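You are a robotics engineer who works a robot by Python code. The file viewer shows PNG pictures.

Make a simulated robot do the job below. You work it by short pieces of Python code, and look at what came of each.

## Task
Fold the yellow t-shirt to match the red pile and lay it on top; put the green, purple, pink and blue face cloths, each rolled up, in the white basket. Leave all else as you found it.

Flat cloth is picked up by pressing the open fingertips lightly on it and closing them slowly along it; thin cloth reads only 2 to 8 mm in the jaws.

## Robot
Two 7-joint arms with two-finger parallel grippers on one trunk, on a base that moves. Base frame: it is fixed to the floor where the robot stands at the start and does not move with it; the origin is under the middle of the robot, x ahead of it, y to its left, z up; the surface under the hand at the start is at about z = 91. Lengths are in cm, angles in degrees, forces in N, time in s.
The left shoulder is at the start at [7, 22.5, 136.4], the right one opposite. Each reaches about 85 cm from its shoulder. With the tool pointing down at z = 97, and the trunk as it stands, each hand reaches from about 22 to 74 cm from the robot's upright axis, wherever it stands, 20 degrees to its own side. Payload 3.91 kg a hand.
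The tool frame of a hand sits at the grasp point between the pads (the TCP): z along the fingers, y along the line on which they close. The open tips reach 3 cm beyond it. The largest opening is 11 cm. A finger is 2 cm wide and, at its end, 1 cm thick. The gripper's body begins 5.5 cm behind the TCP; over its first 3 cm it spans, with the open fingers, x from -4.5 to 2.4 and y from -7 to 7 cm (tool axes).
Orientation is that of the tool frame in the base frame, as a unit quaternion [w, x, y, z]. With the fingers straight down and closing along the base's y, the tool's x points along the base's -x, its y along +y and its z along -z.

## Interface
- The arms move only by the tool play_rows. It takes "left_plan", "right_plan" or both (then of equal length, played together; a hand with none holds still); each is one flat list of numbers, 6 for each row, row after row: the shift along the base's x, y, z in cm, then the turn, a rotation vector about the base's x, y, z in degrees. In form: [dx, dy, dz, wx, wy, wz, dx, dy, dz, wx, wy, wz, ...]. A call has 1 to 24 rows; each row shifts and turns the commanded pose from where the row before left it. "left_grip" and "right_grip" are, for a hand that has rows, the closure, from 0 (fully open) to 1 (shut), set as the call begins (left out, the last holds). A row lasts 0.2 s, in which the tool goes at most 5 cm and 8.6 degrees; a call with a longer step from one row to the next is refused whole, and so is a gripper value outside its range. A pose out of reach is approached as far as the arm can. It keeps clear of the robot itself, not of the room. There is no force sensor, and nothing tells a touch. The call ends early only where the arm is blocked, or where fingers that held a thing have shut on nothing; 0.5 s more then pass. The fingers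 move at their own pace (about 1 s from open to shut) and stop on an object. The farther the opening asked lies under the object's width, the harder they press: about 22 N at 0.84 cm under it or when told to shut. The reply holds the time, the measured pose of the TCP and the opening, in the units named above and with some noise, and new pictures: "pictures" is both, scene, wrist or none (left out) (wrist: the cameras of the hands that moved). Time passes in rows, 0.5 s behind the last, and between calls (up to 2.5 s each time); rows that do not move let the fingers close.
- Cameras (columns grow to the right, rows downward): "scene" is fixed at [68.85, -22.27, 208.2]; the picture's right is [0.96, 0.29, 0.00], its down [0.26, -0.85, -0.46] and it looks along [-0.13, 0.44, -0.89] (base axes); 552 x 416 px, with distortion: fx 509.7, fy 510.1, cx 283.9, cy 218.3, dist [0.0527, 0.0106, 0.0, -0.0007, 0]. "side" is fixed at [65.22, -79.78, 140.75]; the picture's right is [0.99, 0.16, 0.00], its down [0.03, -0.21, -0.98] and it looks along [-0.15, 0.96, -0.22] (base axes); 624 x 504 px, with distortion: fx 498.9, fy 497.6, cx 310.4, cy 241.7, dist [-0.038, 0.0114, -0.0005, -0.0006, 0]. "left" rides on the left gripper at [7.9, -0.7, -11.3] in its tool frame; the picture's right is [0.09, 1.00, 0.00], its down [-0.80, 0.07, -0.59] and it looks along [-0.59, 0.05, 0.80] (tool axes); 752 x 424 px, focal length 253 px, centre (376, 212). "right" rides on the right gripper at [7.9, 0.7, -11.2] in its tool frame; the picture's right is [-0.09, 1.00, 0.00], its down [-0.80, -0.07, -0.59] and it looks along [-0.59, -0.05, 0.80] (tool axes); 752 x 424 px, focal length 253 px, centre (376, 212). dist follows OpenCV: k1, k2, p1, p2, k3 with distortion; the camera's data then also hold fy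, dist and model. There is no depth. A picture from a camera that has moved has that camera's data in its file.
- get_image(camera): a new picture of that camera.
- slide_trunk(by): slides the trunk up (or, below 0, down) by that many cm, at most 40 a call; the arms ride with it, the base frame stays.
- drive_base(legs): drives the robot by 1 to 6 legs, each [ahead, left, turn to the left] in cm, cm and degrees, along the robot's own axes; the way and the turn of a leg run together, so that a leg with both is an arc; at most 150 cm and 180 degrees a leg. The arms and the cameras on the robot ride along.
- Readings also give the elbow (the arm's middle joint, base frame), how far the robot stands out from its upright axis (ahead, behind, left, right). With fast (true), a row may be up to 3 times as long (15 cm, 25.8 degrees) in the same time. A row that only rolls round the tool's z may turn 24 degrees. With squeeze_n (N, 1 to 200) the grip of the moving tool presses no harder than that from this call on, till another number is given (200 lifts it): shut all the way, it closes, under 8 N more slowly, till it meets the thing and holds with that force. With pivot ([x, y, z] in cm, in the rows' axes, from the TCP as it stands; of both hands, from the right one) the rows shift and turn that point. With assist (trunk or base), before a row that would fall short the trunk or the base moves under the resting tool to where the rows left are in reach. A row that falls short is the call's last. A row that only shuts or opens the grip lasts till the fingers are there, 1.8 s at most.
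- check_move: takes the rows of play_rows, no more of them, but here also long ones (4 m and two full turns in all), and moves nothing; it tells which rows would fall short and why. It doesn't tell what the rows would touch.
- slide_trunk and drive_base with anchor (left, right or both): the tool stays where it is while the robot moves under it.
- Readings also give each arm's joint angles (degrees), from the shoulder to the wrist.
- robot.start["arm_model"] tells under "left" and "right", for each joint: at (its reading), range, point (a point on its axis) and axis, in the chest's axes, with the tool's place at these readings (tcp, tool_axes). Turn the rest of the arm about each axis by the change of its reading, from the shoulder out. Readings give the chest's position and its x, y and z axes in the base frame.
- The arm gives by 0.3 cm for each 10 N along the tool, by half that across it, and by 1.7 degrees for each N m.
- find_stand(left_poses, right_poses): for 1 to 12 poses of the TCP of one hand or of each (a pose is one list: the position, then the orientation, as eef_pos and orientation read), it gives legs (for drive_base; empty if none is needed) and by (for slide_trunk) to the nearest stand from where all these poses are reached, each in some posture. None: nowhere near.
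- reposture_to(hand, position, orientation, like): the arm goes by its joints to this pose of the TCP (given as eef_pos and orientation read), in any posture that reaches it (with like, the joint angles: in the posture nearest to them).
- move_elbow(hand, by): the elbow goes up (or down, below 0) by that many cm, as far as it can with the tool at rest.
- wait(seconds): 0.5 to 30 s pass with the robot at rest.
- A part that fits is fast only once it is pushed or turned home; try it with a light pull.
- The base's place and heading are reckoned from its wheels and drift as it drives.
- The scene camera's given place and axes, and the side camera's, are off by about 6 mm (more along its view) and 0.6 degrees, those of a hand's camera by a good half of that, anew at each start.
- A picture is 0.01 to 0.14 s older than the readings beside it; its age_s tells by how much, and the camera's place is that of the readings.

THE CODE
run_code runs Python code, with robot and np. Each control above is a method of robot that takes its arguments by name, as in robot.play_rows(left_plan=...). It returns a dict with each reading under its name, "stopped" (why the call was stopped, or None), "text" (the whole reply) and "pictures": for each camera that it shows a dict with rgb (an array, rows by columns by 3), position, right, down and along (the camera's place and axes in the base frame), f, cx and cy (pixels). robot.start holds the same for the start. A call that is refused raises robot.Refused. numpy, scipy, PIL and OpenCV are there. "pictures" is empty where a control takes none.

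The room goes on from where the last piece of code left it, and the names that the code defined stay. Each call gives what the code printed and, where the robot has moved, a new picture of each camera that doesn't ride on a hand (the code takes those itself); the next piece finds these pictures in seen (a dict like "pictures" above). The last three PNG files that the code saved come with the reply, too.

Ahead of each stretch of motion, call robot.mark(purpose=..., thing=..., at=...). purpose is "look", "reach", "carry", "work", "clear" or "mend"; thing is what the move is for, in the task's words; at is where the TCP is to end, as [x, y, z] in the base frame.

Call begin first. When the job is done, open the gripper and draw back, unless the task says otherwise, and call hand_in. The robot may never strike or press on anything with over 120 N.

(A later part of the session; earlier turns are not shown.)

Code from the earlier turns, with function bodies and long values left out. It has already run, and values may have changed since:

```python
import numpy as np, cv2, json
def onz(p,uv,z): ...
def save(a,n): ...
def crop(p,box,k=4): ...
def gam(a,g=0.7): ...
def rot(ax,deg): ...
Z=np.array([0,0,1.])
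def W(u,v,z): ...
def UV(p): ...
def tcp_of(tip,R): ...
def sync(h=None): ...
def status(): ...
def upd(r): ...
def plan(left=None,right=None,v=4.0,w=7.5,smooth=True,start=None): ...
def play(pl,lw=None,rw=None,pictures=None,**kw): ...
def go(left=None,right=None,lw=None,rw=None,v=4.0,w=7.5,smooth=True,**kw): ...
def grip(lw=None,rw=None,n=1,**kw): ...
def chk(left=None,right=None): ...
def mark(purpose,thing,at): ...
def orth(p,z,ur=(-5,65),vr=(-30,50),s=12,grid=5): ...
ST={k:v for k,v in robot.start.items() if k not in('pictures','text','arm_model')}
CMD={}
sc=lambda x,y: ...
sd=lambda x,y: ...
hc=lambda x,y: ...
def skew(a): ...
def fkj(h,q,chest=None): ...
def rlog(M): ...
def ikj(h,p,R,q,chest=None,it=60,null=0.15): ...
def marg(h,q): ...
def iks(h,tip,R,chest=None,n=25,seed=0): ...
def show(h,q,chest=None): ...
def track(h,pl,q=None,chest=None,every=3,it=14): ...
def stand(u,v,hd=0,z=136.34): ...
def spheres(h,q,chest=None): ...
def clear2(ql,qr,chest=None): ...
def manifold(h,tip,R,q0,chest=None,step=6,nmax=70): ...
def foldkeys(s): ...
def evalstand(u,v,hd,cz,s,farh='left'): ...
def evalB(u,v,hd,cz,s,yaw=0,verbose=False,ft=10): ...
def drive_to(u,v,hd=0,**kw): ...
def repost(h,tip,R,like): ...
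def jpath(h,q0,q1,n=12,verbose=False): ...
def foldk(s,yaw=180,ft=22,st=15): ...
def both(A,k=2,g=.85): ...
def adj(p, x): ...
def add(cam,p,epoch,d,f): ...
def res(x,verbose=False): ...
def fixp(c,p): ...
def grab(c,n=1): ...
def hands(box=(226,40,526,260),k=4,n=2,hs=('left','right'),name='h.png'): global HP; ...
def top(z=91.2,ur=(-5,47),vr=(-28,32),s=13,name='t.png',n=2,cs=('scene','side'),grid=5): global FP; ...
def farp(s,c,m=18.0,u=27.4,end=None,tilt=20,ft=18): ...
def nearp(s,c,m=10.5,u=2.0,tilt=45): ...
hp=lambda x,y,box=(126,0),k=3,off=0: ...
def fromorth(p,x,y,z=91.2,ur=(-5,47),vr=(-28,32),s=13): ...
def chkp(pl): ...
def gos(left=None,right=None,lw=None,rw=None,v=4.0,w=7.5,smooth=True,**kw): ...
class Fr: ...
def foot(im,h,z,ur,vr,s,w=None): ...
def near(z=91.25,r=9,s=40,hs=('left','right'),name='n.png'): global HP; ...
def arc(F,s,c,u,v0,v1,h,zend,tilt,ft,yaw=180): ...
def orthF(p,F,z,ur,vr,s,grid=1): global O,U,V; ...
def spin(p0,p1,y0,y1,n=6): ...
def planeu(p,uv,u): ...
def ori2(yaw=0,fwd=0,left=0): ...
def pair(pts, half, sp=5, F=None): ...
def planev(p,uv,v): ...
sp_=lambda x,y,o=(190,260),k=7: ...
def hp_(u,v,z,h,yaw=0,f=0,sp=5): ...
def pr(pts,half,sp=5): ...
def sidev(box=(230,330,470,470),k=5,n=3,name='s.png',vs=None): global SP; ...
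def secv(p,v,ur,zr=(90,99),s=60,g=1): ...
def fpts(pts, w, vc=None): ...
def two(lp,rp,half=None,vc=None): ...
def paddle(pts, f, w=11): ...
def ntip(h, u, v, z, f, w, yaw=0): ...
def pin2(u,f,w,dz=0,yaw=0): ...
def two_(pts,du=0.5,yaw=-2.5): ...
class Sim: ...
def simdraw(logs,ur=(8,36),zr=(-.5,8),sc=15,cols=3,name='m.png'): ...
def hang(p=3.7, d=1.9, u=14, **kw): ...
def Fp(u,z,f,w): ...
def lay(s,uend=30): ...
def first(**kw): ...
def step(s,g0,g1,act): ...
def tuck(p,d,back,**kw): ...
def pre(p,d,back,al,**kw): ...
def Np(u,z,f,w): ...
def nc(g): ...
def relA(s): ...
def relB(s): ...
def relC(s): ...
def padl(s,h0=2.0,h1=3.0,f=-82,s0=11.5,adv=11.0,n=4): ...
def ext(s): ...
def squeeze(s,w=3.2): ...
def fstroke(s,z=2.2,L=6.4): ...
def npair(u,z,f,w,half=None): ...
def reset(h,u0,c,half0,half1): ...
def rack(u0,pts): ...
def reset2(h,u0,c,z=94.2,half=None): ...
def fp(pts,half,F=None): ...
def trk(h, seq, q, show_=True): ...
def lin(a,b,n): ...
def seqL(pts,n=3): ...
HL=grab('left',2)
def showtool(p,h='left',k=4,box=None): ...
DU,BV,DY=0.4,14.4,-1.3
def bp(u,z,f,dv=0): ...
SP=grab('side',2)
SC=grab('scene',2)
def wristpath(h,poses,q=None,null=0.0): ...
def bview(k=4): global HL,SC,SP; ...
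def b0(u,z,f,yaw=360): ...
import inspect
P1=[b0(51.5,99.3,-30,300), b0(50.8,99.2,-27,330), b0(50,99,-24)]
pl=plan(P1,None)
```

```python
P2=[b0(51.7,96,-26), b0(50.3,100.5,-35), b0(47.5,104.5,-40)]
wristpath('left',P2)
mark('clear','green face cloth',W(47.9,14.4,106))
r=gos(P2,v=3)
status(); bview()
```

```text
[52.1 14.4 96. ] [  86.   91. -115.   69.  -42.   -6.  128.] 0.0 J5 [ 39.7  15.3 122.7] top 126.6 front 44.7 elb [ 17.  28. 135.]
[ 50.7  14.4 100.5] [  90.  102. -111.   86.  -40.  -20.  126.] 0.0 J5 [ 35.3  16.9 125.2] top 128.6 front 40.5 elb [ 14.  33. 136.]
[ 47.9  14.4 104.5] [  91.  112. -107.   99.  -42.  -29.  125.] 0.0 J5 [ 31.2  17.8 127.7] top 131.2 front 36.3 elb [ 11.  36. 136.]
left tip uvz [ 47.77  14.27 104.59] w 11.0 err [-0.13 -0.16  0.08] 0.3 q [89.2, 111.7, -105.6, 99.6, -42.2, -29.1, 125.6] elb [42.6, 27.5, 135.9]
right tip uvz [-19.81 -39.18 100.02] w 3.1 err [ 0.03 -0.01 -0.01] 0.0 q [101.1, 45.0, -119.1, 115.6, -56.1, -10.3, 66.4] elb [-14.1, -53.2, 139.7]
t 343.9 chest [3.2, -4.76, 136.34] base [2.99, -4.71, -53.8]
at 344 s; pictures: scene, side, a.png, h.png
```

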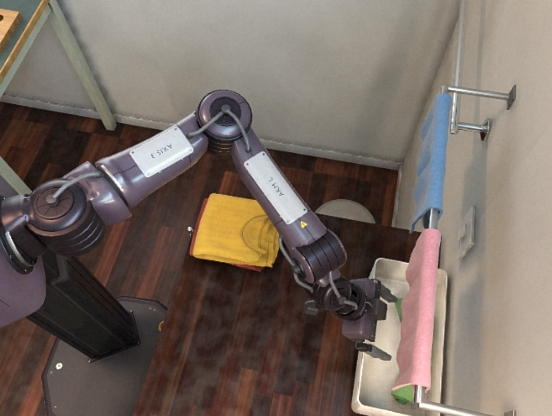

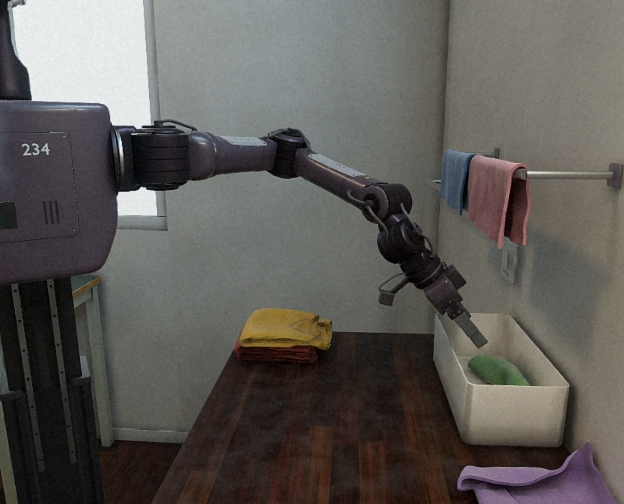

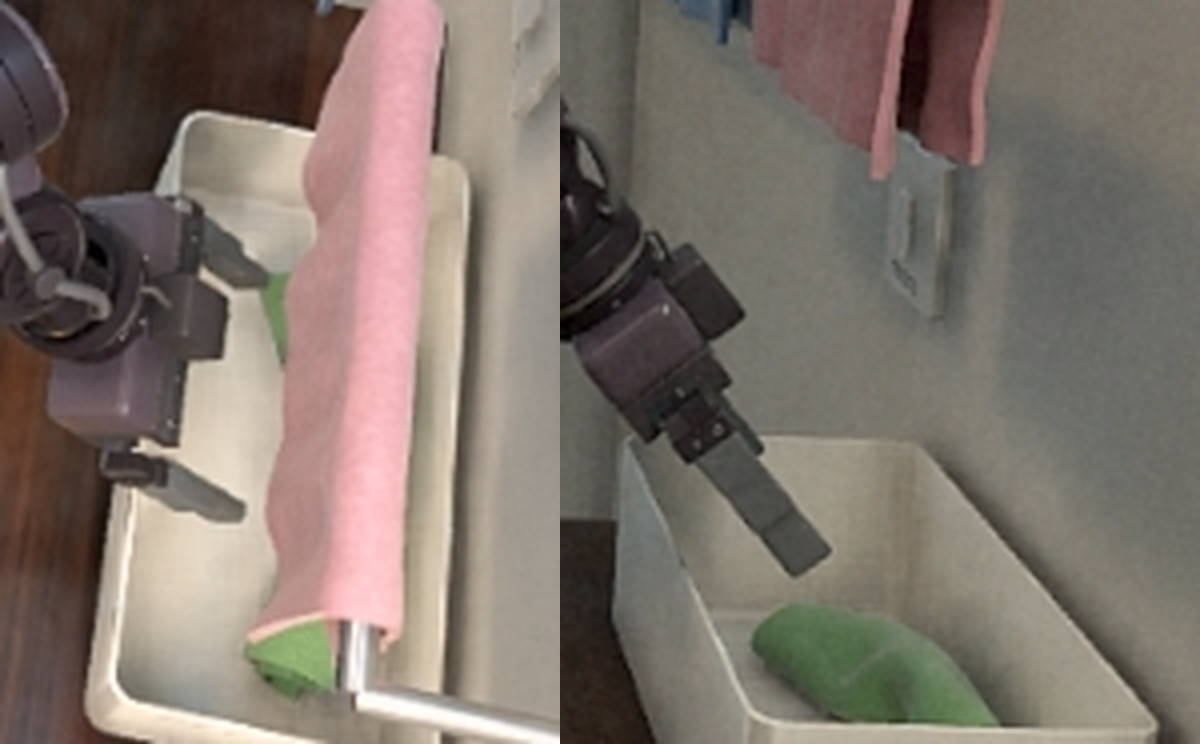

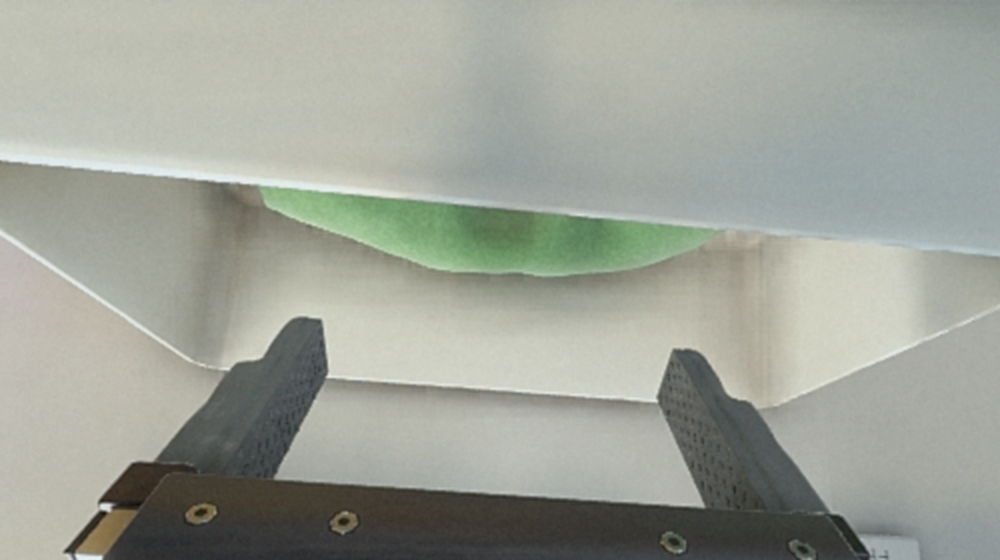

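```python
for px in [(330+248/4,230+652/4),(330+258/4,230+275/4),(330+280/4,230+362/4),(330+290/4,230+697/4)]:
    print([UV(onz(SC,px,z)).round(1) for z in (93.5,)])
save(gam(crop(SP,(440,420,624,504),6),.85),'a.png')
save(gam(HL['rgb'],.8),'h.png')
o=orth(SP,91.5,(35,65),(-32,2),20)
save(o,'b.png')
```

```text
[array([51.2,  5.1, 93.5])]
[array([49.6, 25.9, 93.5])]
[array([51.4, 21.1, 93.5])]
[array([53.5,  3.3, 93.5])]
at 344 s; pictures: a.png, h.png, b.png
```

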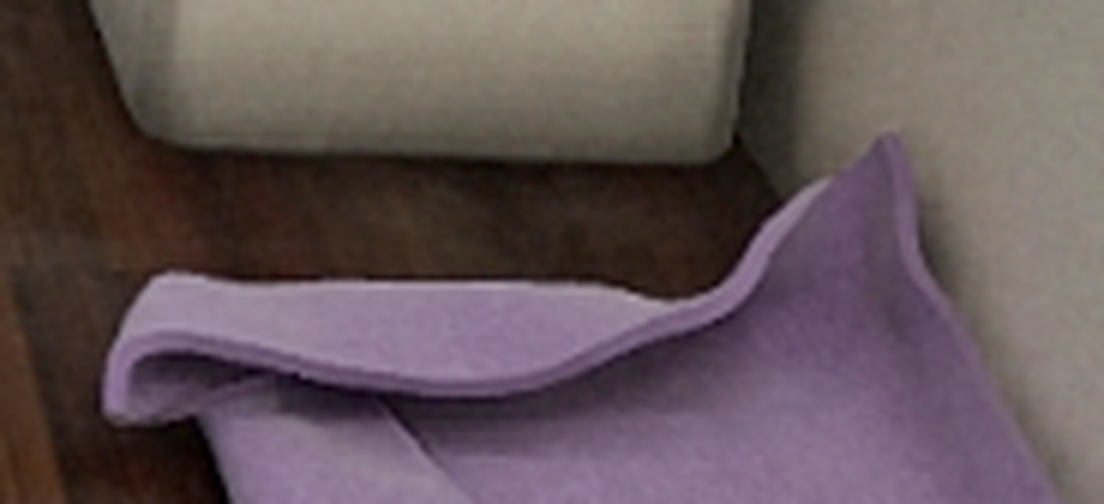

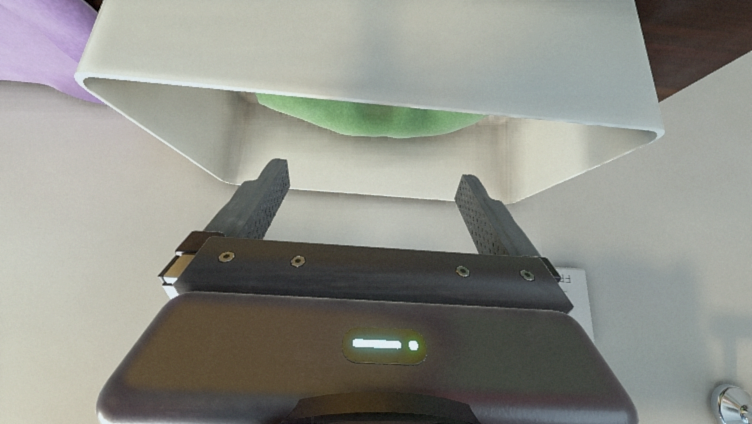

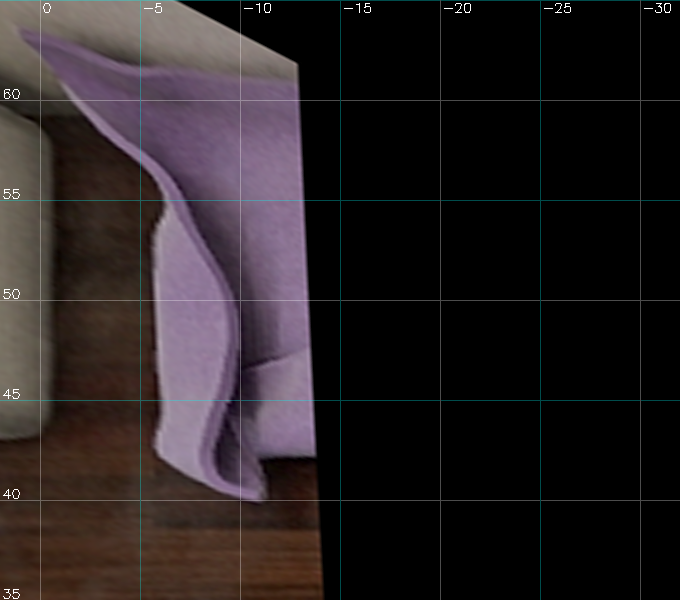

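```python
def t0(u,v,z,f,yaw=360,l=0): return (W(u,v,z),rot(Z,DY)@ori2(yaw,f,l))
P3=[t0(44,2,105,-34), t0(41.5,-10,104,-26), t0(41.5,-17,102,-22)]
wristpath('left',P3+[t0(50,-18,92,-28),t0(30,-10,91.5,-10)])
mark('reach','purple face cloth',W(50,-18,94))
r=gos(P3,lw=9)
status()
SP=grab('side',2); HL=grab('left',2)
save(gam(HL['rgb'],.8),'h.png')
save(orth(HL,91.6,(34,64),(-36,2),22),'b.png')
```

```text
[ 44.   2. 105.] [  93.   93. -104.   99.  -61.  -31.  147.] 0.0 J5 [ 30.9   4.4 130.4] top 133.8 front 35.9 elb [ 17.  29. 136.]
[ 41.5 -10.  104. ] [  93.   70. -104.   84.  -71.  -23.  160.] 0.0 J5 [ 31.3  -8.8 131.2] top 134.6 front 36.1 elb [ 21.  17. 136.]
[ 41.5 -17.  102. ] [  90.   55. -104.   67.  -70.  -15.  159.] 0.0 J5 [ 32.3 -16.1 129.8] top 133.4 front 37.2 elb [ 21.   9. 136.]
[ 50. -18.  92.] [  75.   36. -108.   28.  -49.   -6.  146.] 0.0 J5 [ 36.8 -17.3 118.3] top 122.6 front 41.9 elb [ 18.   1. 129.]
[ 30.  -10.   91.5] [  77.   66. -103.   88.  -63.  -14.  168.] 0.0 J5 [ 26.7  -9.5 120.6] top 124.2 front 31.3 elb [ 21.  16. 133.]
left tip uvz [ 41.3  -17.17 102.11] w 9.0 err [-0.17 -0.19  0.12] 0.2 q [88.7, 55.8, -100.8, 68.6, -71.0, -17.0, 159.4] elb [55.1, 2.2, 135.7]
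right tip uvz [-19.85 -39.13 100.06] w 3.1 err [-0.01  0.04  0.03] 0.1 q [101.1, 45.1, -119.1, 116.0, -56.1, -10.7, 66.7] elb [-14.2, -53.2, 139.8]
t 346.4 chest [3.26, -4.92, 136.45] base [2.99, -4.71, -53.8]
at 346 s; pictures: scene, side, h.png, b.png
```

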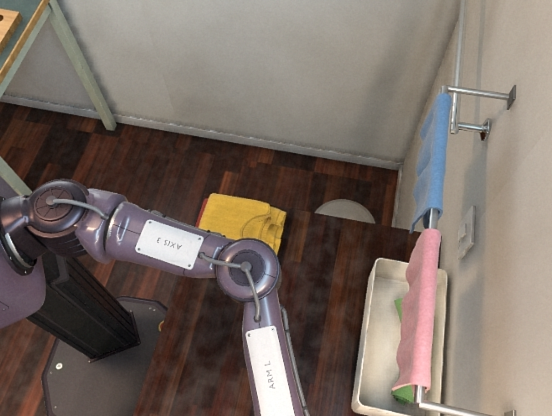

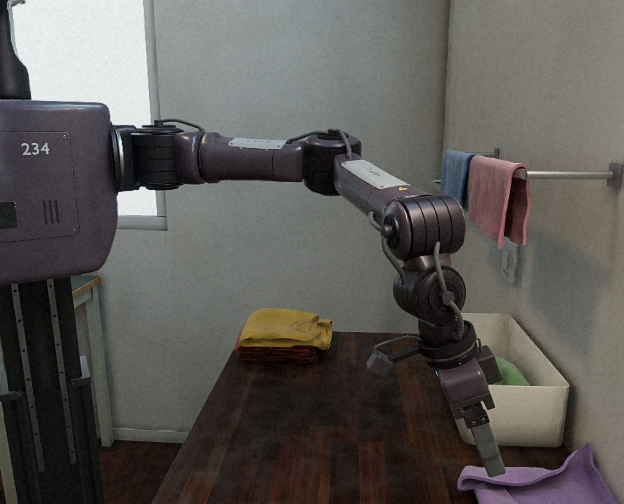

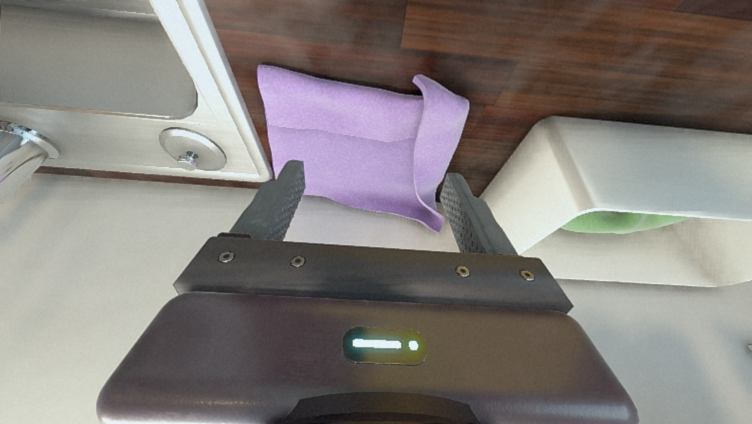

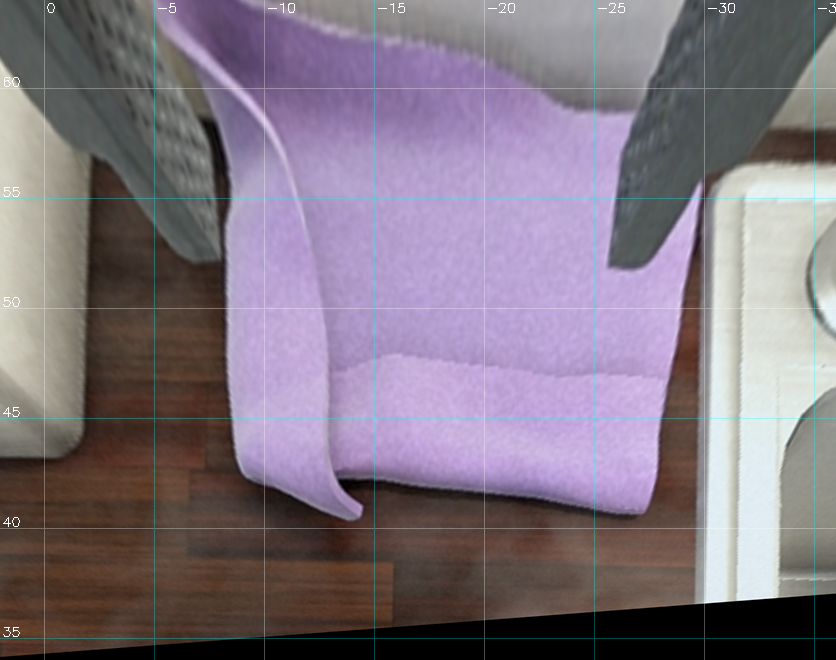

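```python
def dg(u,v,f,yaw,z0=91.35,l=0):
    # lowest (near) fingertip edge at (u,v,z0)
    R=rot(Z,DY)@ori2(yaw,f,l); e=R[:,0]*(1 if R[2,0]<0 else -1)
    return (W(u,v,z0)-e,R)
print([j['range'] for j in robot.start['arm_model']['left']['joints']] if 'joints' in robot.start['arm_model']['left'] else robot.start['arm_model']['left'])
D=[dg(49.8,-16.3,-28,353),dg(42,-15.8,-23,353.5),dg(33,-13,-17,355),dg(27.5,-5,-13,358),dg(25.9,4.6,-12,360)]
wristpath('left',D)
print(ori2(360,-20,5).round(2))
```

```text
{'at': [18.48, 146.34, 25.38, 107.18, 53.34, 115.18, -92.87], 'range': [[-66.0, 170.0], [-23.0, 147.0], [-147.0, 147.0], [2.0, 144.0], [-84.0, 84.0], [-115.0, 115.0], [-172.0, 172.0]], 'point': [[6.68, 15.4, 0.05], [6.68, 22.4, 0.05], [4.29, 27.39, 7.15], [0.27, 38.3, 24.75], [23.71, 24.76, 33.9], [23.99, 17.98, 37.08], [24.02, 17.99, 31.58]], 'axis': [[0.0, -1.0, -0.0007], [0.9477, -0.0002, 0.3192], [0.2657, -0.5537, -0.7892], [0.5661, 0.7522, -0.3372], [0.0233, -0.4235, -0.9056], [0.999, 0.0442, 0.005], [-0.0049, -0.0018, 1.0]], 'slides': [False, False, False, False, False, False, False], 'tcp': [24.09, 18.01, 18.08], 'tool_axes': [[-1.0, 0.0059, -0.0049], [0.0059, 1.0, 0.0018], [0.0049, 0.0018, -1.0]]}
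[ 50.7 -16.4  91.8] [  74.   40. -107.   31.  -49.   -7.  138.] 0.0 J5 [ 37.5 -15.6 118.2] top 122.4 front 42.7 elb [ 18.   2. 129.]
[ 42.9 -15.9  91.7] [  77.   51. -104.   57.  -55.  -16.  149.] 0.0 J5 [ 33.2 -14.9 119.4] top 123.0 front 38.2 elb [ 20.   8. 131.]
[ 34.  -13.1  91.6] [  76.   60. -102.   80.  -61.  -19.  161.] 0.0 J5 [ 27.8 -12.4 120.2] top 123.6 front 32.4 elb [ 21.  13. 132.]
[28.5 -5.1 91.6] [  74.   76. -102.   99.  -60.  -21.  166.] 0.0 J5 [ 24.5  -4.4 120.4] top 124.3 front 29.1 elb [ 20.  21. 133.]
[26.9  4.6 91.6] [  71.   93. -105.  110.  -53.  -22.  160.] 0.0 J5 [ 23.4   5.6 120.4] top 124.4 front 28.3 elb [ 17.  29. 136.]
[[-0.94 -0.05  0.35]
 [-0.07  1.   -0.06]
 [-0.34 -0.08 -0.94]]
at 346 s; pictures: none, as the robot has not moved
```

```python
r=gos([dg(47.5,-16.5,-26,354,96.5),dg(49.6,-16.3,-28,353,93.0)],lw=2.0,v=2.6)
HL=grab('left',2); h1=gam(crop(HL,(226,40,526,240),3),.8)
status()
save(h1,'h.png'); save(orth(HL,91.6,(38,60),(-30,-4),30),'b.png')
```

```text
left tip uvz [ 50.4  -16.57  93.56] w 2.02 err [-0.07 -0.14  0.09] 0.4 q [77.7, 43.3, -107.7, 38.3, -50.8, -9.6, 139.9] elb [53.9, -3.7, 131.0]
right tip uvz [-19.85 -39.14 100.05] w 3.1 err [-0.01  0.03  0.02] 0.0 q [101.1, 45.1, -119.1, 116.0, -56.1, -10.8, 66.7] elb [-14.2, -53.2, 139.9]
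t 348.2 chest [3.27, -4.96, 136.48] base [2.99, -4.71, -53.8]
at 348 s; pictures: scene, side, h.png, b.png
```

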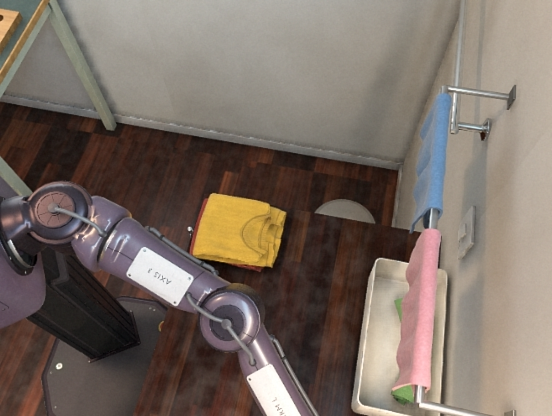

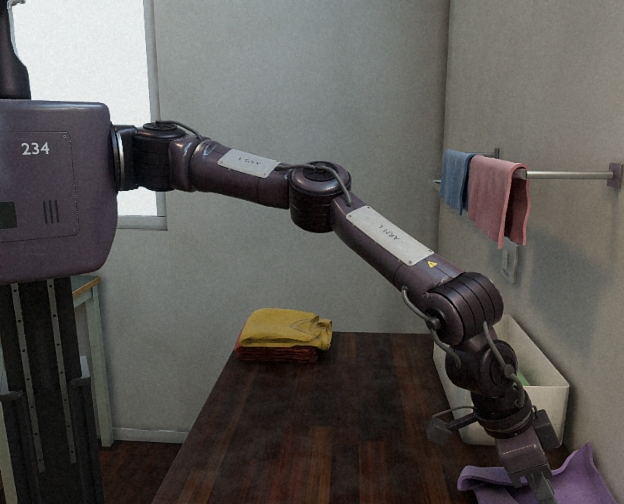

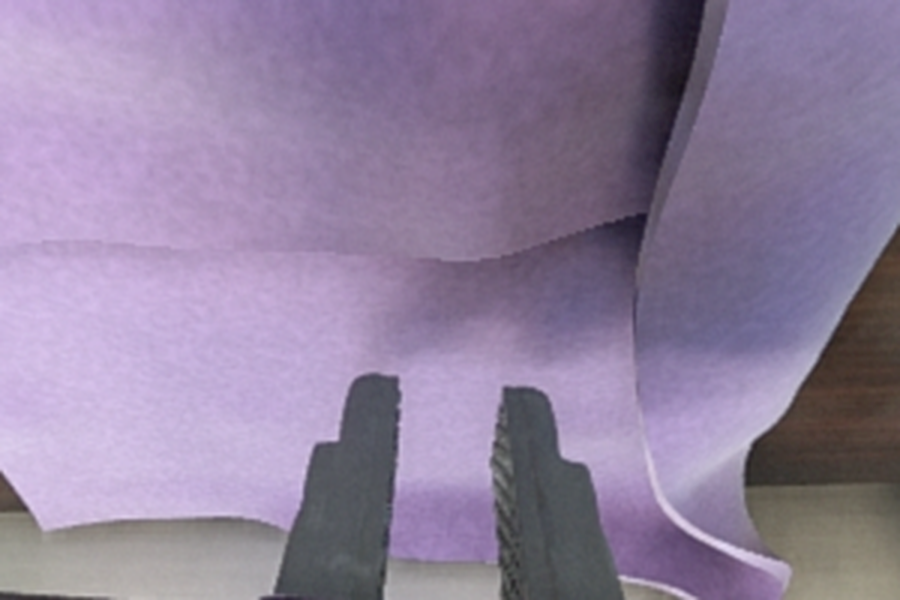

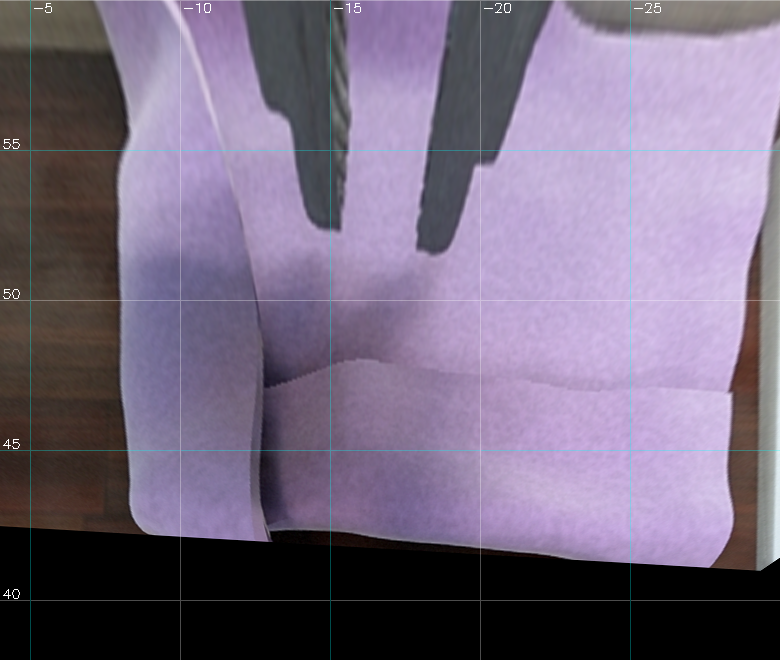

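```python
mark('carry','purple face cloth',W(26.9,4.6,94.5))
r=gos([dg(49.7,-16.3,-28,353,91.3),dg(49.0,-16.25,-27.6,353,91.3),dg(42,-15.8,-23,353.5,91.3),dg(37,-14.8,-19.5,354.3,91.3)],v=2.0,smooth=False)
HL=grab('left',2); status()
save(gam(HL['rgb'],.8),'h.png'); save(orth(HL,91.6,(25,55),(-32,-2),24),'b.png')
```

```text
left tip uvz [ 37.78 -15.09  91.77] w 2.02 err [-0.15 -0.18  0.13] 0.3 q [77.9, 56.1, -103.8, 71.3, -59.0, -18.0, 156.9] elb [54.9, 2.8, 132.1]
right tip uvz [-19.84 -39.18 100.03] w 3.1 err [ 0.   -0.01  0.  ] 0.0 q [101.2, 45.1, -119.1, 116.0, -56.2, -10.6, 66.7] elb [-14.2, -53.2, 139.8]
t 350.5 chest [3.23, -4.95, 136.4] base [2.99, -4.71, -53.8]
at 350 s; pictures: scene, side, h.png, b.png
```

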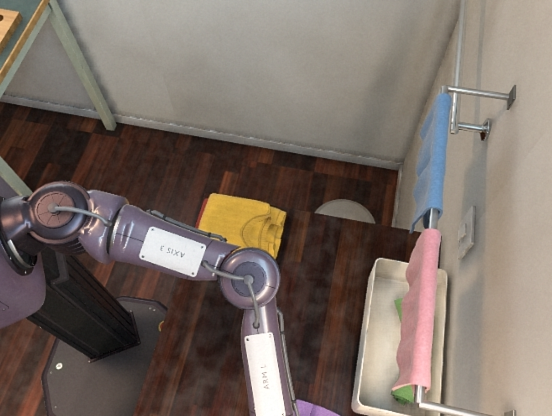

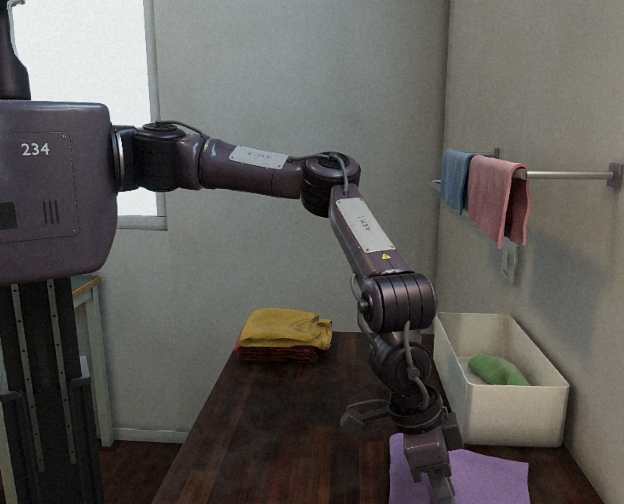

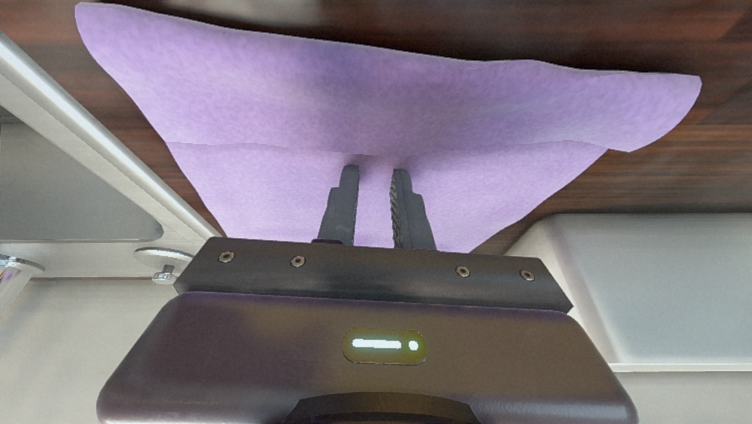

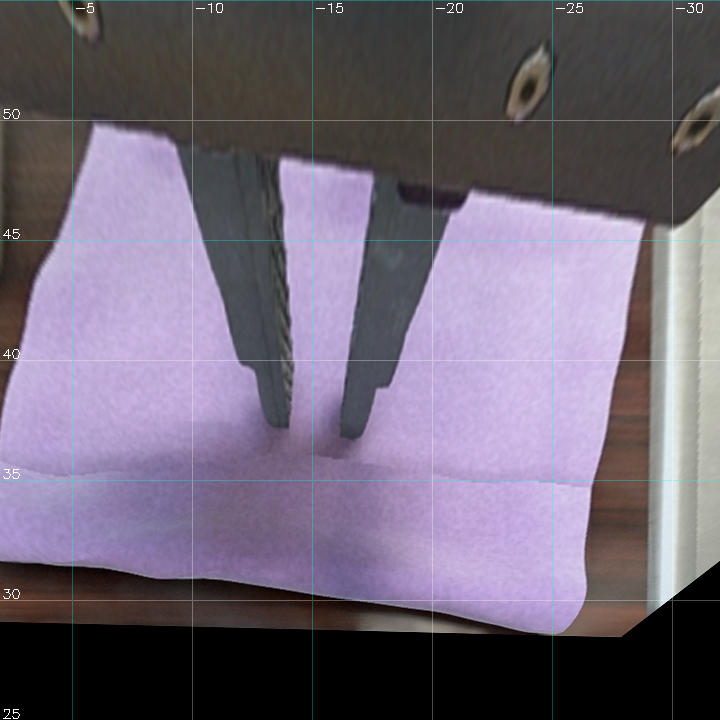

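```python
SP=grab('side',2); SC=grab('scene',2)
save(gam(crop(SP,(370,400,560,504),6),.85),'a.png')
save(orth(SP,91.45,(25,60),(-20,6),24),'b.png')
save(orth(HL,91.6,(25,55),(-32,4),24),'h.png')
```

```text
at 350 s; pictures: a.png, b.png, h.png
```

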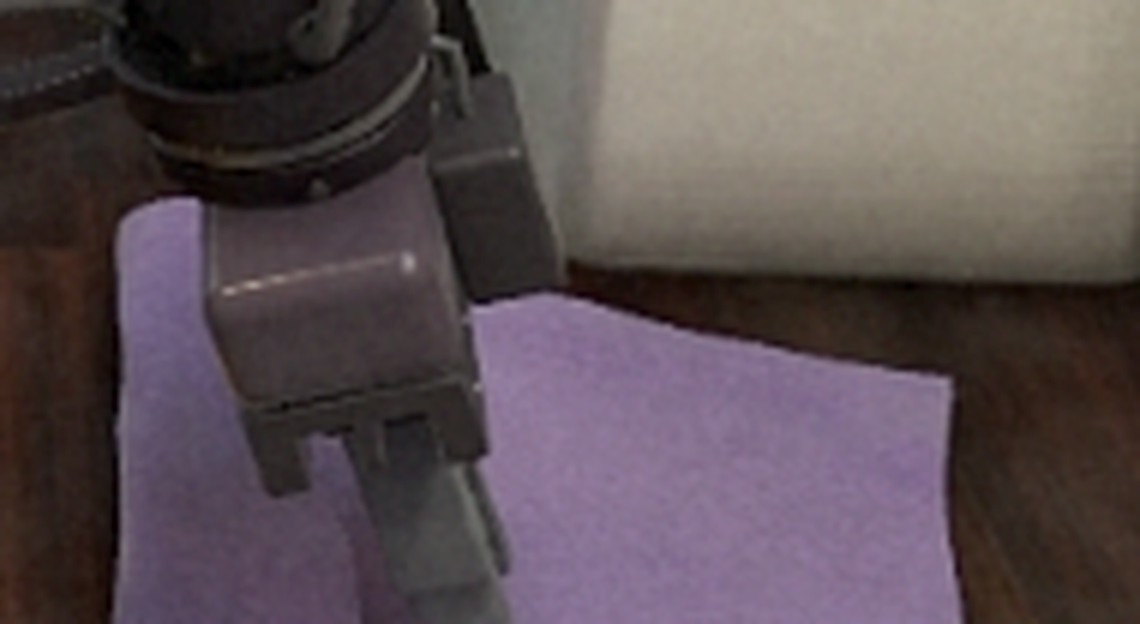

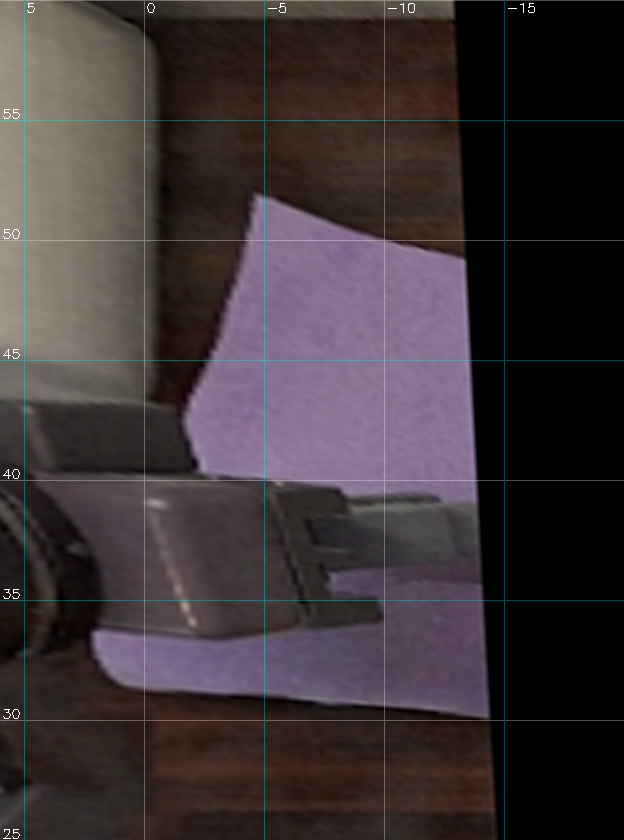

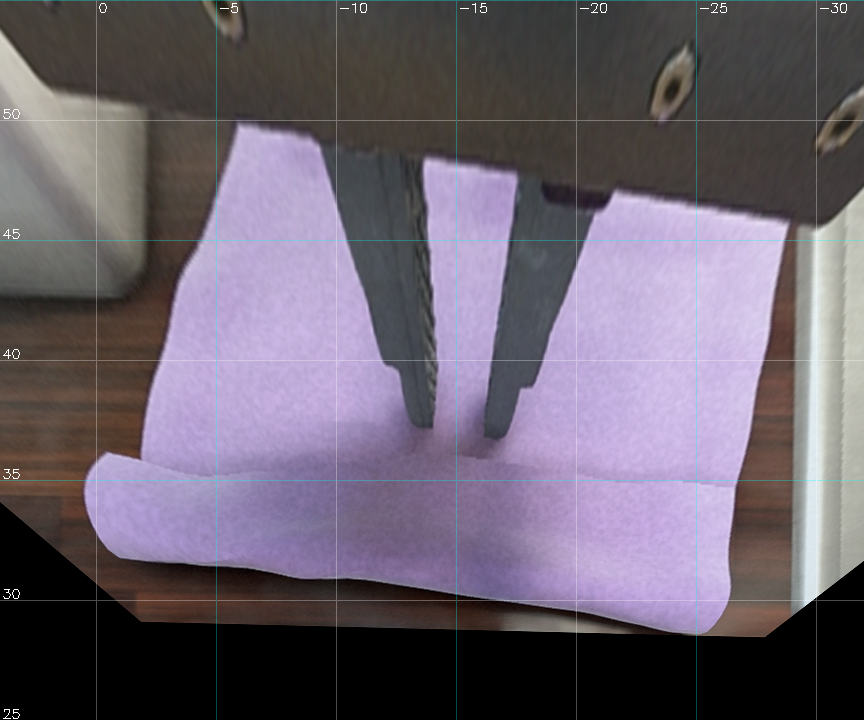

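```python
D=[dg(31,-14.2,-16,355,91.25),dg(26.8,-10.5,-14,357,91.25),dg(24.7,-3,-13,361.5,91.25),dg(24.3,4,-13,366,91.25)]
wristpath('left',D)
r=gos(D,v=2.6)
HL=grab('left',2); SC=grab('scene',2); status()
save(orth(SC,91.45,(5,45),(-12,26),20),'a.png'); save(orth(HL,91.6,(10,40),(-12,20),24),'b.png')
```

```text
[ 32.  -14.3  91.5] [  77.   59. -103.   81.  -62.  -19.  164.] 0.0 J5 [ 26.2 -13.7 120.1] top 123.7 front 30.7 elb [ 21.  12. 132.]
[ 27.8 -10.6  91.5] [  76.   66. -102.   94.  -63.  -21.  171.] 0.0 J5 [ 23.4 -10.2 120.3] top 124.1 front 27.9 elb [ 21.  16. 133.]
[25.7 -3.  91.5] [ 61.  80. -90. 106. -61. -25. 171.] 0.0 J5 [ 22.3  -2.3 120.2] top 124.3 front 27.0 elb [ 19.  23. 133.]
[25.3  4.1 91.5] [ 57.  93. -93. 113. -53. -24. 169.] 0.0 J5 [ 21.7   5.1 120.2] top 124.3 front 26.5 elb [ 17.  28. 136.]
left tip uvz [25.03  3.94 91.63] w 2.02 err [-0.24 -0.18  0.15] 0.4 q [62.4, 92.8, -97.0, 114.5, -53.8, -25.3, 169.5] elb [49.6, 20.6, 135.9]
right tip uvz [-19.84 -39.18 100.02] w 3.1 err [ 0.   -0.01 -0.01] 0.0 q [101.1, 44.9, -119.0, 115.7, -56.2, -10.4, 66.5] elb [-14.1, -53.2, 139.8]
t 353.3 chest [3.16, -4.83, 136.36] base [2.99, -4.71, -53.8]
at 353 s; pictures: scene, side, a.png, b.png
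```

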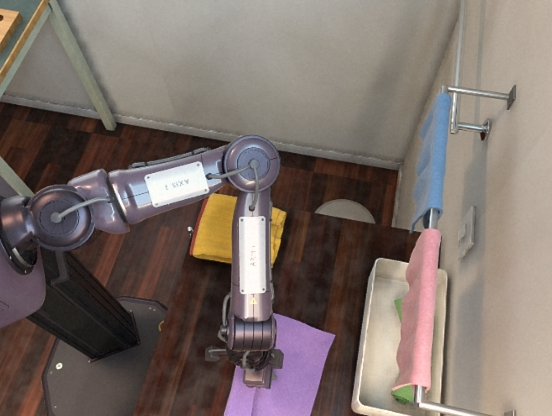

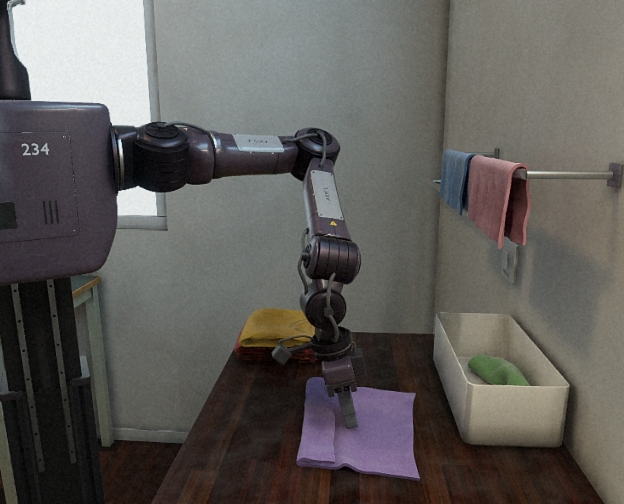

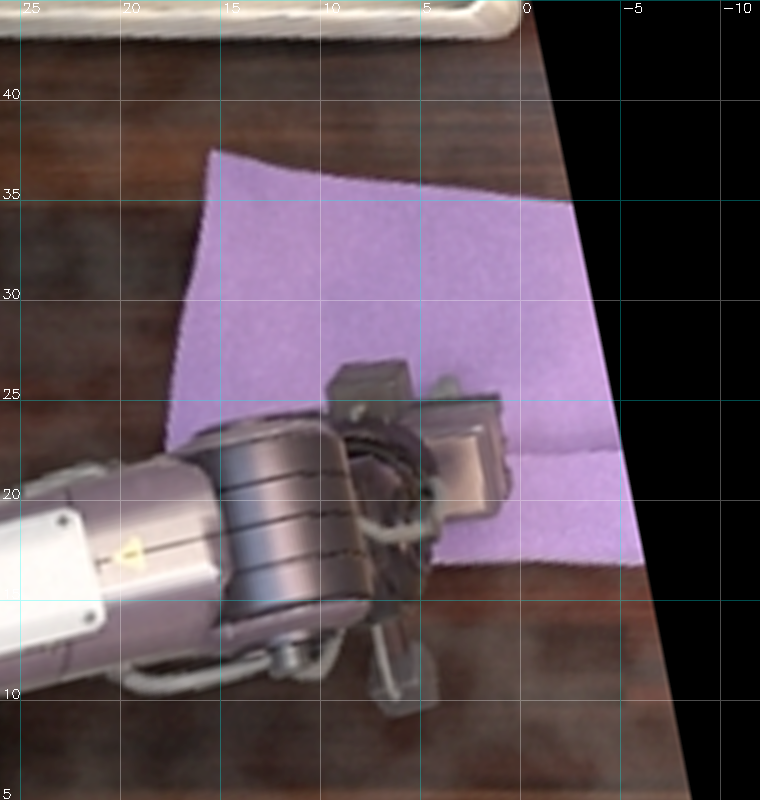

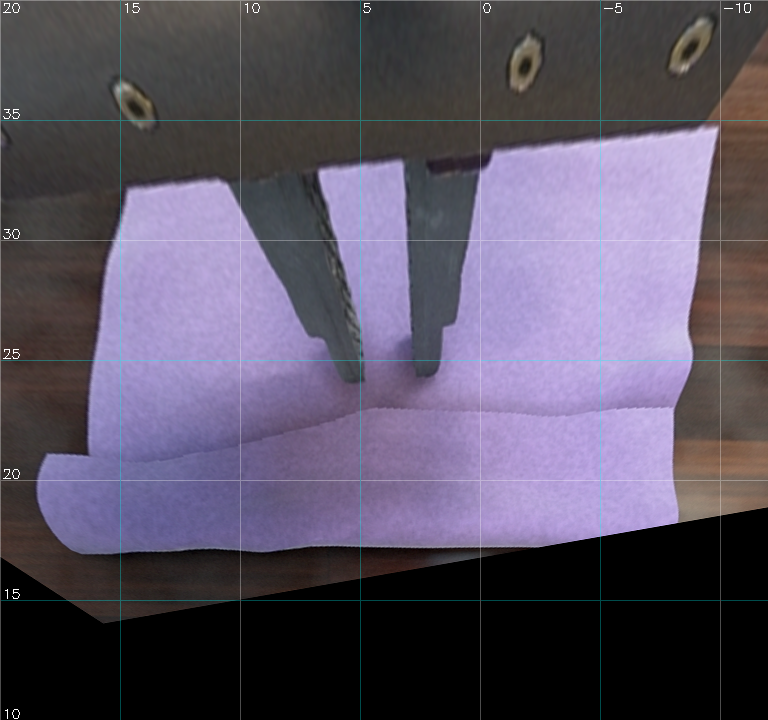

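```python
import copy
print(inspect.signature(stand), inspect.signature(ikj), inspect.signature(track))
tgt=hp_(24.6,11.5,96,'left',DY,-3,5)
PL=[(W(25.3,4.3,94.2),CMD['left'][1]),tgt]
pl=plan(PL,None); print(chkp(pl))
# simulate the anchored turn
q=np.array(ST['left_joint angles'],float)
for p_ in [PL[0],(W(25,8,95),rot(Z,DY)@ori2(315,-8,2)),tgt]:
    q,e=ikj('left',tcp_of(*p_),p_[1],q,it=30,null=0.0)
print(q.round(0),e)
S0=copy.deepcopy(ST)
print([k for k in ST])
```

```text
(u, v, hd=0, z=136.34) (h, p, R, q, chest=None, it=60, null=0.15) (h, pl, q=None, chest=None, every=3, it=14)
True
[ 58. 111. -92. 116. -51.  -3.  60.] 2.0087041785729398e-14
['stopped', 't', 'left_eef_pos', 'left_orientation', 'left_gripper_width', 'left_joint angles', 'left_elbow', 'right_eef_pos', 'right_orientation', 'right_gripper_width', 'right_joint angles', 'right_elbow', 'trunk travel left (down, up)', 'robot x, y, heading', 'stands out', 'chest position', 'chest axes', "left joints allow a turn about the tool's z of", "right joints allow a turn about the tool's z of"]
at 353 s; pictures: scene, side
```

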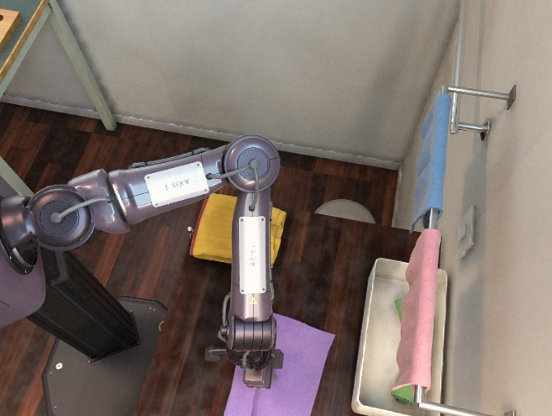

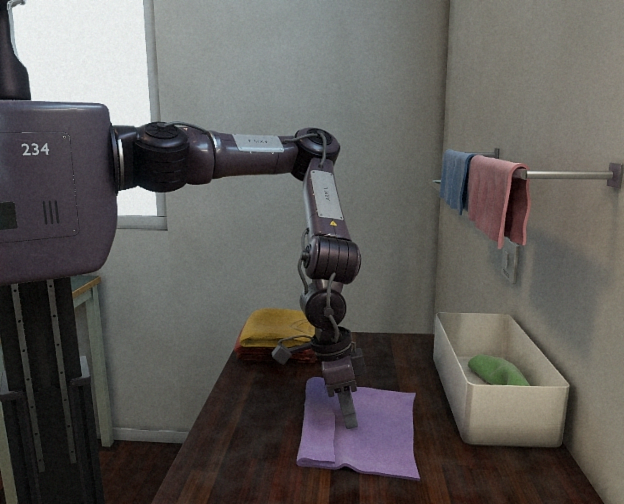

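```python
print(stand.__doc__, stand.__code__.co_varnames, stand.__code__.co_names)
x=stand(-31.6,7.1,-58.3); print(x)
print({k:ST[k] for k in ('chest position','chest axes')}, {k:S0[k] for k in ('chest position','chest axes')})
ST.update(copy.deepcopy(S0))
```

```text
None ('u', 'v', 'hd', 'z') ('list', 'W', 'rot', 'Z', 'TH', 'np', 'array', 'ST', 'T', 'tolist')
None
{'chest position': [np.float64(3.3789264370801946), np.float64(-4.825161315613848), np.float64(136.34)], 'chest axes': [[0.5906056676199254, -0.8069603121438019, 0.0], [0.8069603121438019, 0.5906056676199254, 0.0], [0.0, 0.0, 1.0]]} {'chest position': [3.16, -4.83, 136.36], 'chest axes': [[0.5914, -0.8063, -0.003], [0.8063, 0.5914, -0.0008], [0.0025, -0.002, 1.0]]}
at 353 s; pictures: none, as the robot has not moved
```

```python
for null in (0.0,0.15):
    qq=q.copy()
    for hd in range(-58,6,9):
        stand(-31.6,7.1,hd)
        qq,e=ikj('left',tcp_of(*tgt),tgt[1],qq,it=20,null=null); p,Rr,pts,ax=fkj('left',qq)
        print(null,hd,qq.round(0),round(e,3),UV(pts[3]).round(0))
ST.update(copy.deepcopy(S0))
```

```text
0.0 -58 [ 58. 111. -92. 117. -51.  -4.  60.] 0.0 [ 12.  35. 141.]
0.0 -49 [ 60.  97. -85. 113. -59.  -7.  62.] 0.0 [ 12.  37. 137.]
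0.0 -40 [ 62.  82. -81. 107. -67.  -9.  61.] 0.0 [ 12.  39. 134.]
0.0 -31 [ 65.  66. -80. 100. -73. -12.  60.] 0.0 [ 11.  39. 131.]
0.0 -22 [ 68.  51. -81.  91. -77. -13.  57.] 0.0 [  9.  39. 129.]
0.0 -13 [ 71.  36. -82.  80. -78. -14.  52.] 0.0 [  7.  38. 129.]
0.0 -4 [ 74.  21. -84.  68. -78. -13.  47.] 0.0 [  5.  36. 129.]
0.0 5 [ 76.   5. -87.  54. -77. -10.  40.] 0.0 [  2.  33. 129.]
0.15 -58 [ 53. 111. -88. 117. -49.  -3.  61.] 0.0 [ 12.  34. 142.]
0.15 -49 [ 51.  97. -77. 113. -58.  -6.  62.] 0.0 [ 12.  37. 138.]
0.15 -40 [ 54.  82. -73. 107. -68. -10.  61.] 0.0 [ 11.  39. 133.]
0.15 -31 [ 64.  66. -79. 100. -73. -12.  59.] 0.0 [ 11.  39. 131.]
0.15 -22 [ 74.  51. -89.  91. -73. -10.  59.] 0.0 [ 10.  39. 131.]
0.15 -13 [ 81.  36. -97.  82. -71.  -5.  57.] 0.0 [  8.  38. 132.]
0.15 -4 [  84.   20. -102.   71.  -69.   -1.   54.] 0.0 [  6.  36. 133.]
0.15 5 [  84.    4. -105.   58.  -69.    4.   49.] 0.0 [  3.  33. 133.]
at 353 s; pictures: none, as the robot has not moved
```

```python
mark('reach','purple face cloth',W(24.6,11.5,99))
r=gos(PL)
r=upd(robot.drive_base(legs=[[0,0,56.5]],anchor='left')); sync(); print(r['text'][:400])
status()
HL=grab('left',2); HR=grab('right',2); SC=grab('scene',2)
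save(orth(SC,91.45,(5,45),(-12,26),20),'a.png'); save(np.hstack([orth(HL,91.6,(8,40),(-12,22),20),orth(HR,91.6,(8,40),(-12,22),20)]),'b.png')
```

```text
t: 365.4
left_eef_pos: [58.43, 4.35, 99.12]
left_orientation: [0.05, 0.685, 0.726, -0.012]
left_gripper_width: 2.02
left_joint angles: [75.1, 17.6, -86.2, 66.8, -77.4, -11.7, 47.0]
left_elbow: [36.5, 26.9, 129.1]
right_eef_pos: [48.68, -16.97, 102.92]
right_orientation: [-0.12, 0.723, -0.68, 0.027]
right_gripper_width: 3.1
right_joint angles: [101.1, 45.1, -119.1, 116.0, -56.1, -10.8, 66.7]
right_
left tip uvz [24.48 11.51 96.14] w 2.02 err [0. 0. 0.] 0.0 q [75.1, 17.6, -86.2, 66.8, -77.4, -11.7, 47.0] elb [36.5, 26.9, 129.1]
right tip uvz [ 13.57  -8.35 100.01] w 3.1 err [0. 0. 0.] 0.0 q [101.1, 45.1, -119.1, 116.0, -56.1, -10.8, 66.7] elb [34.2, -45.49, 139.9]
t 365.4 chest [3.46, -4.6, 136.49] base [2.9, -4.81, 3.1]
at 365 s; pictures: scene, side, a.png, b.png
```

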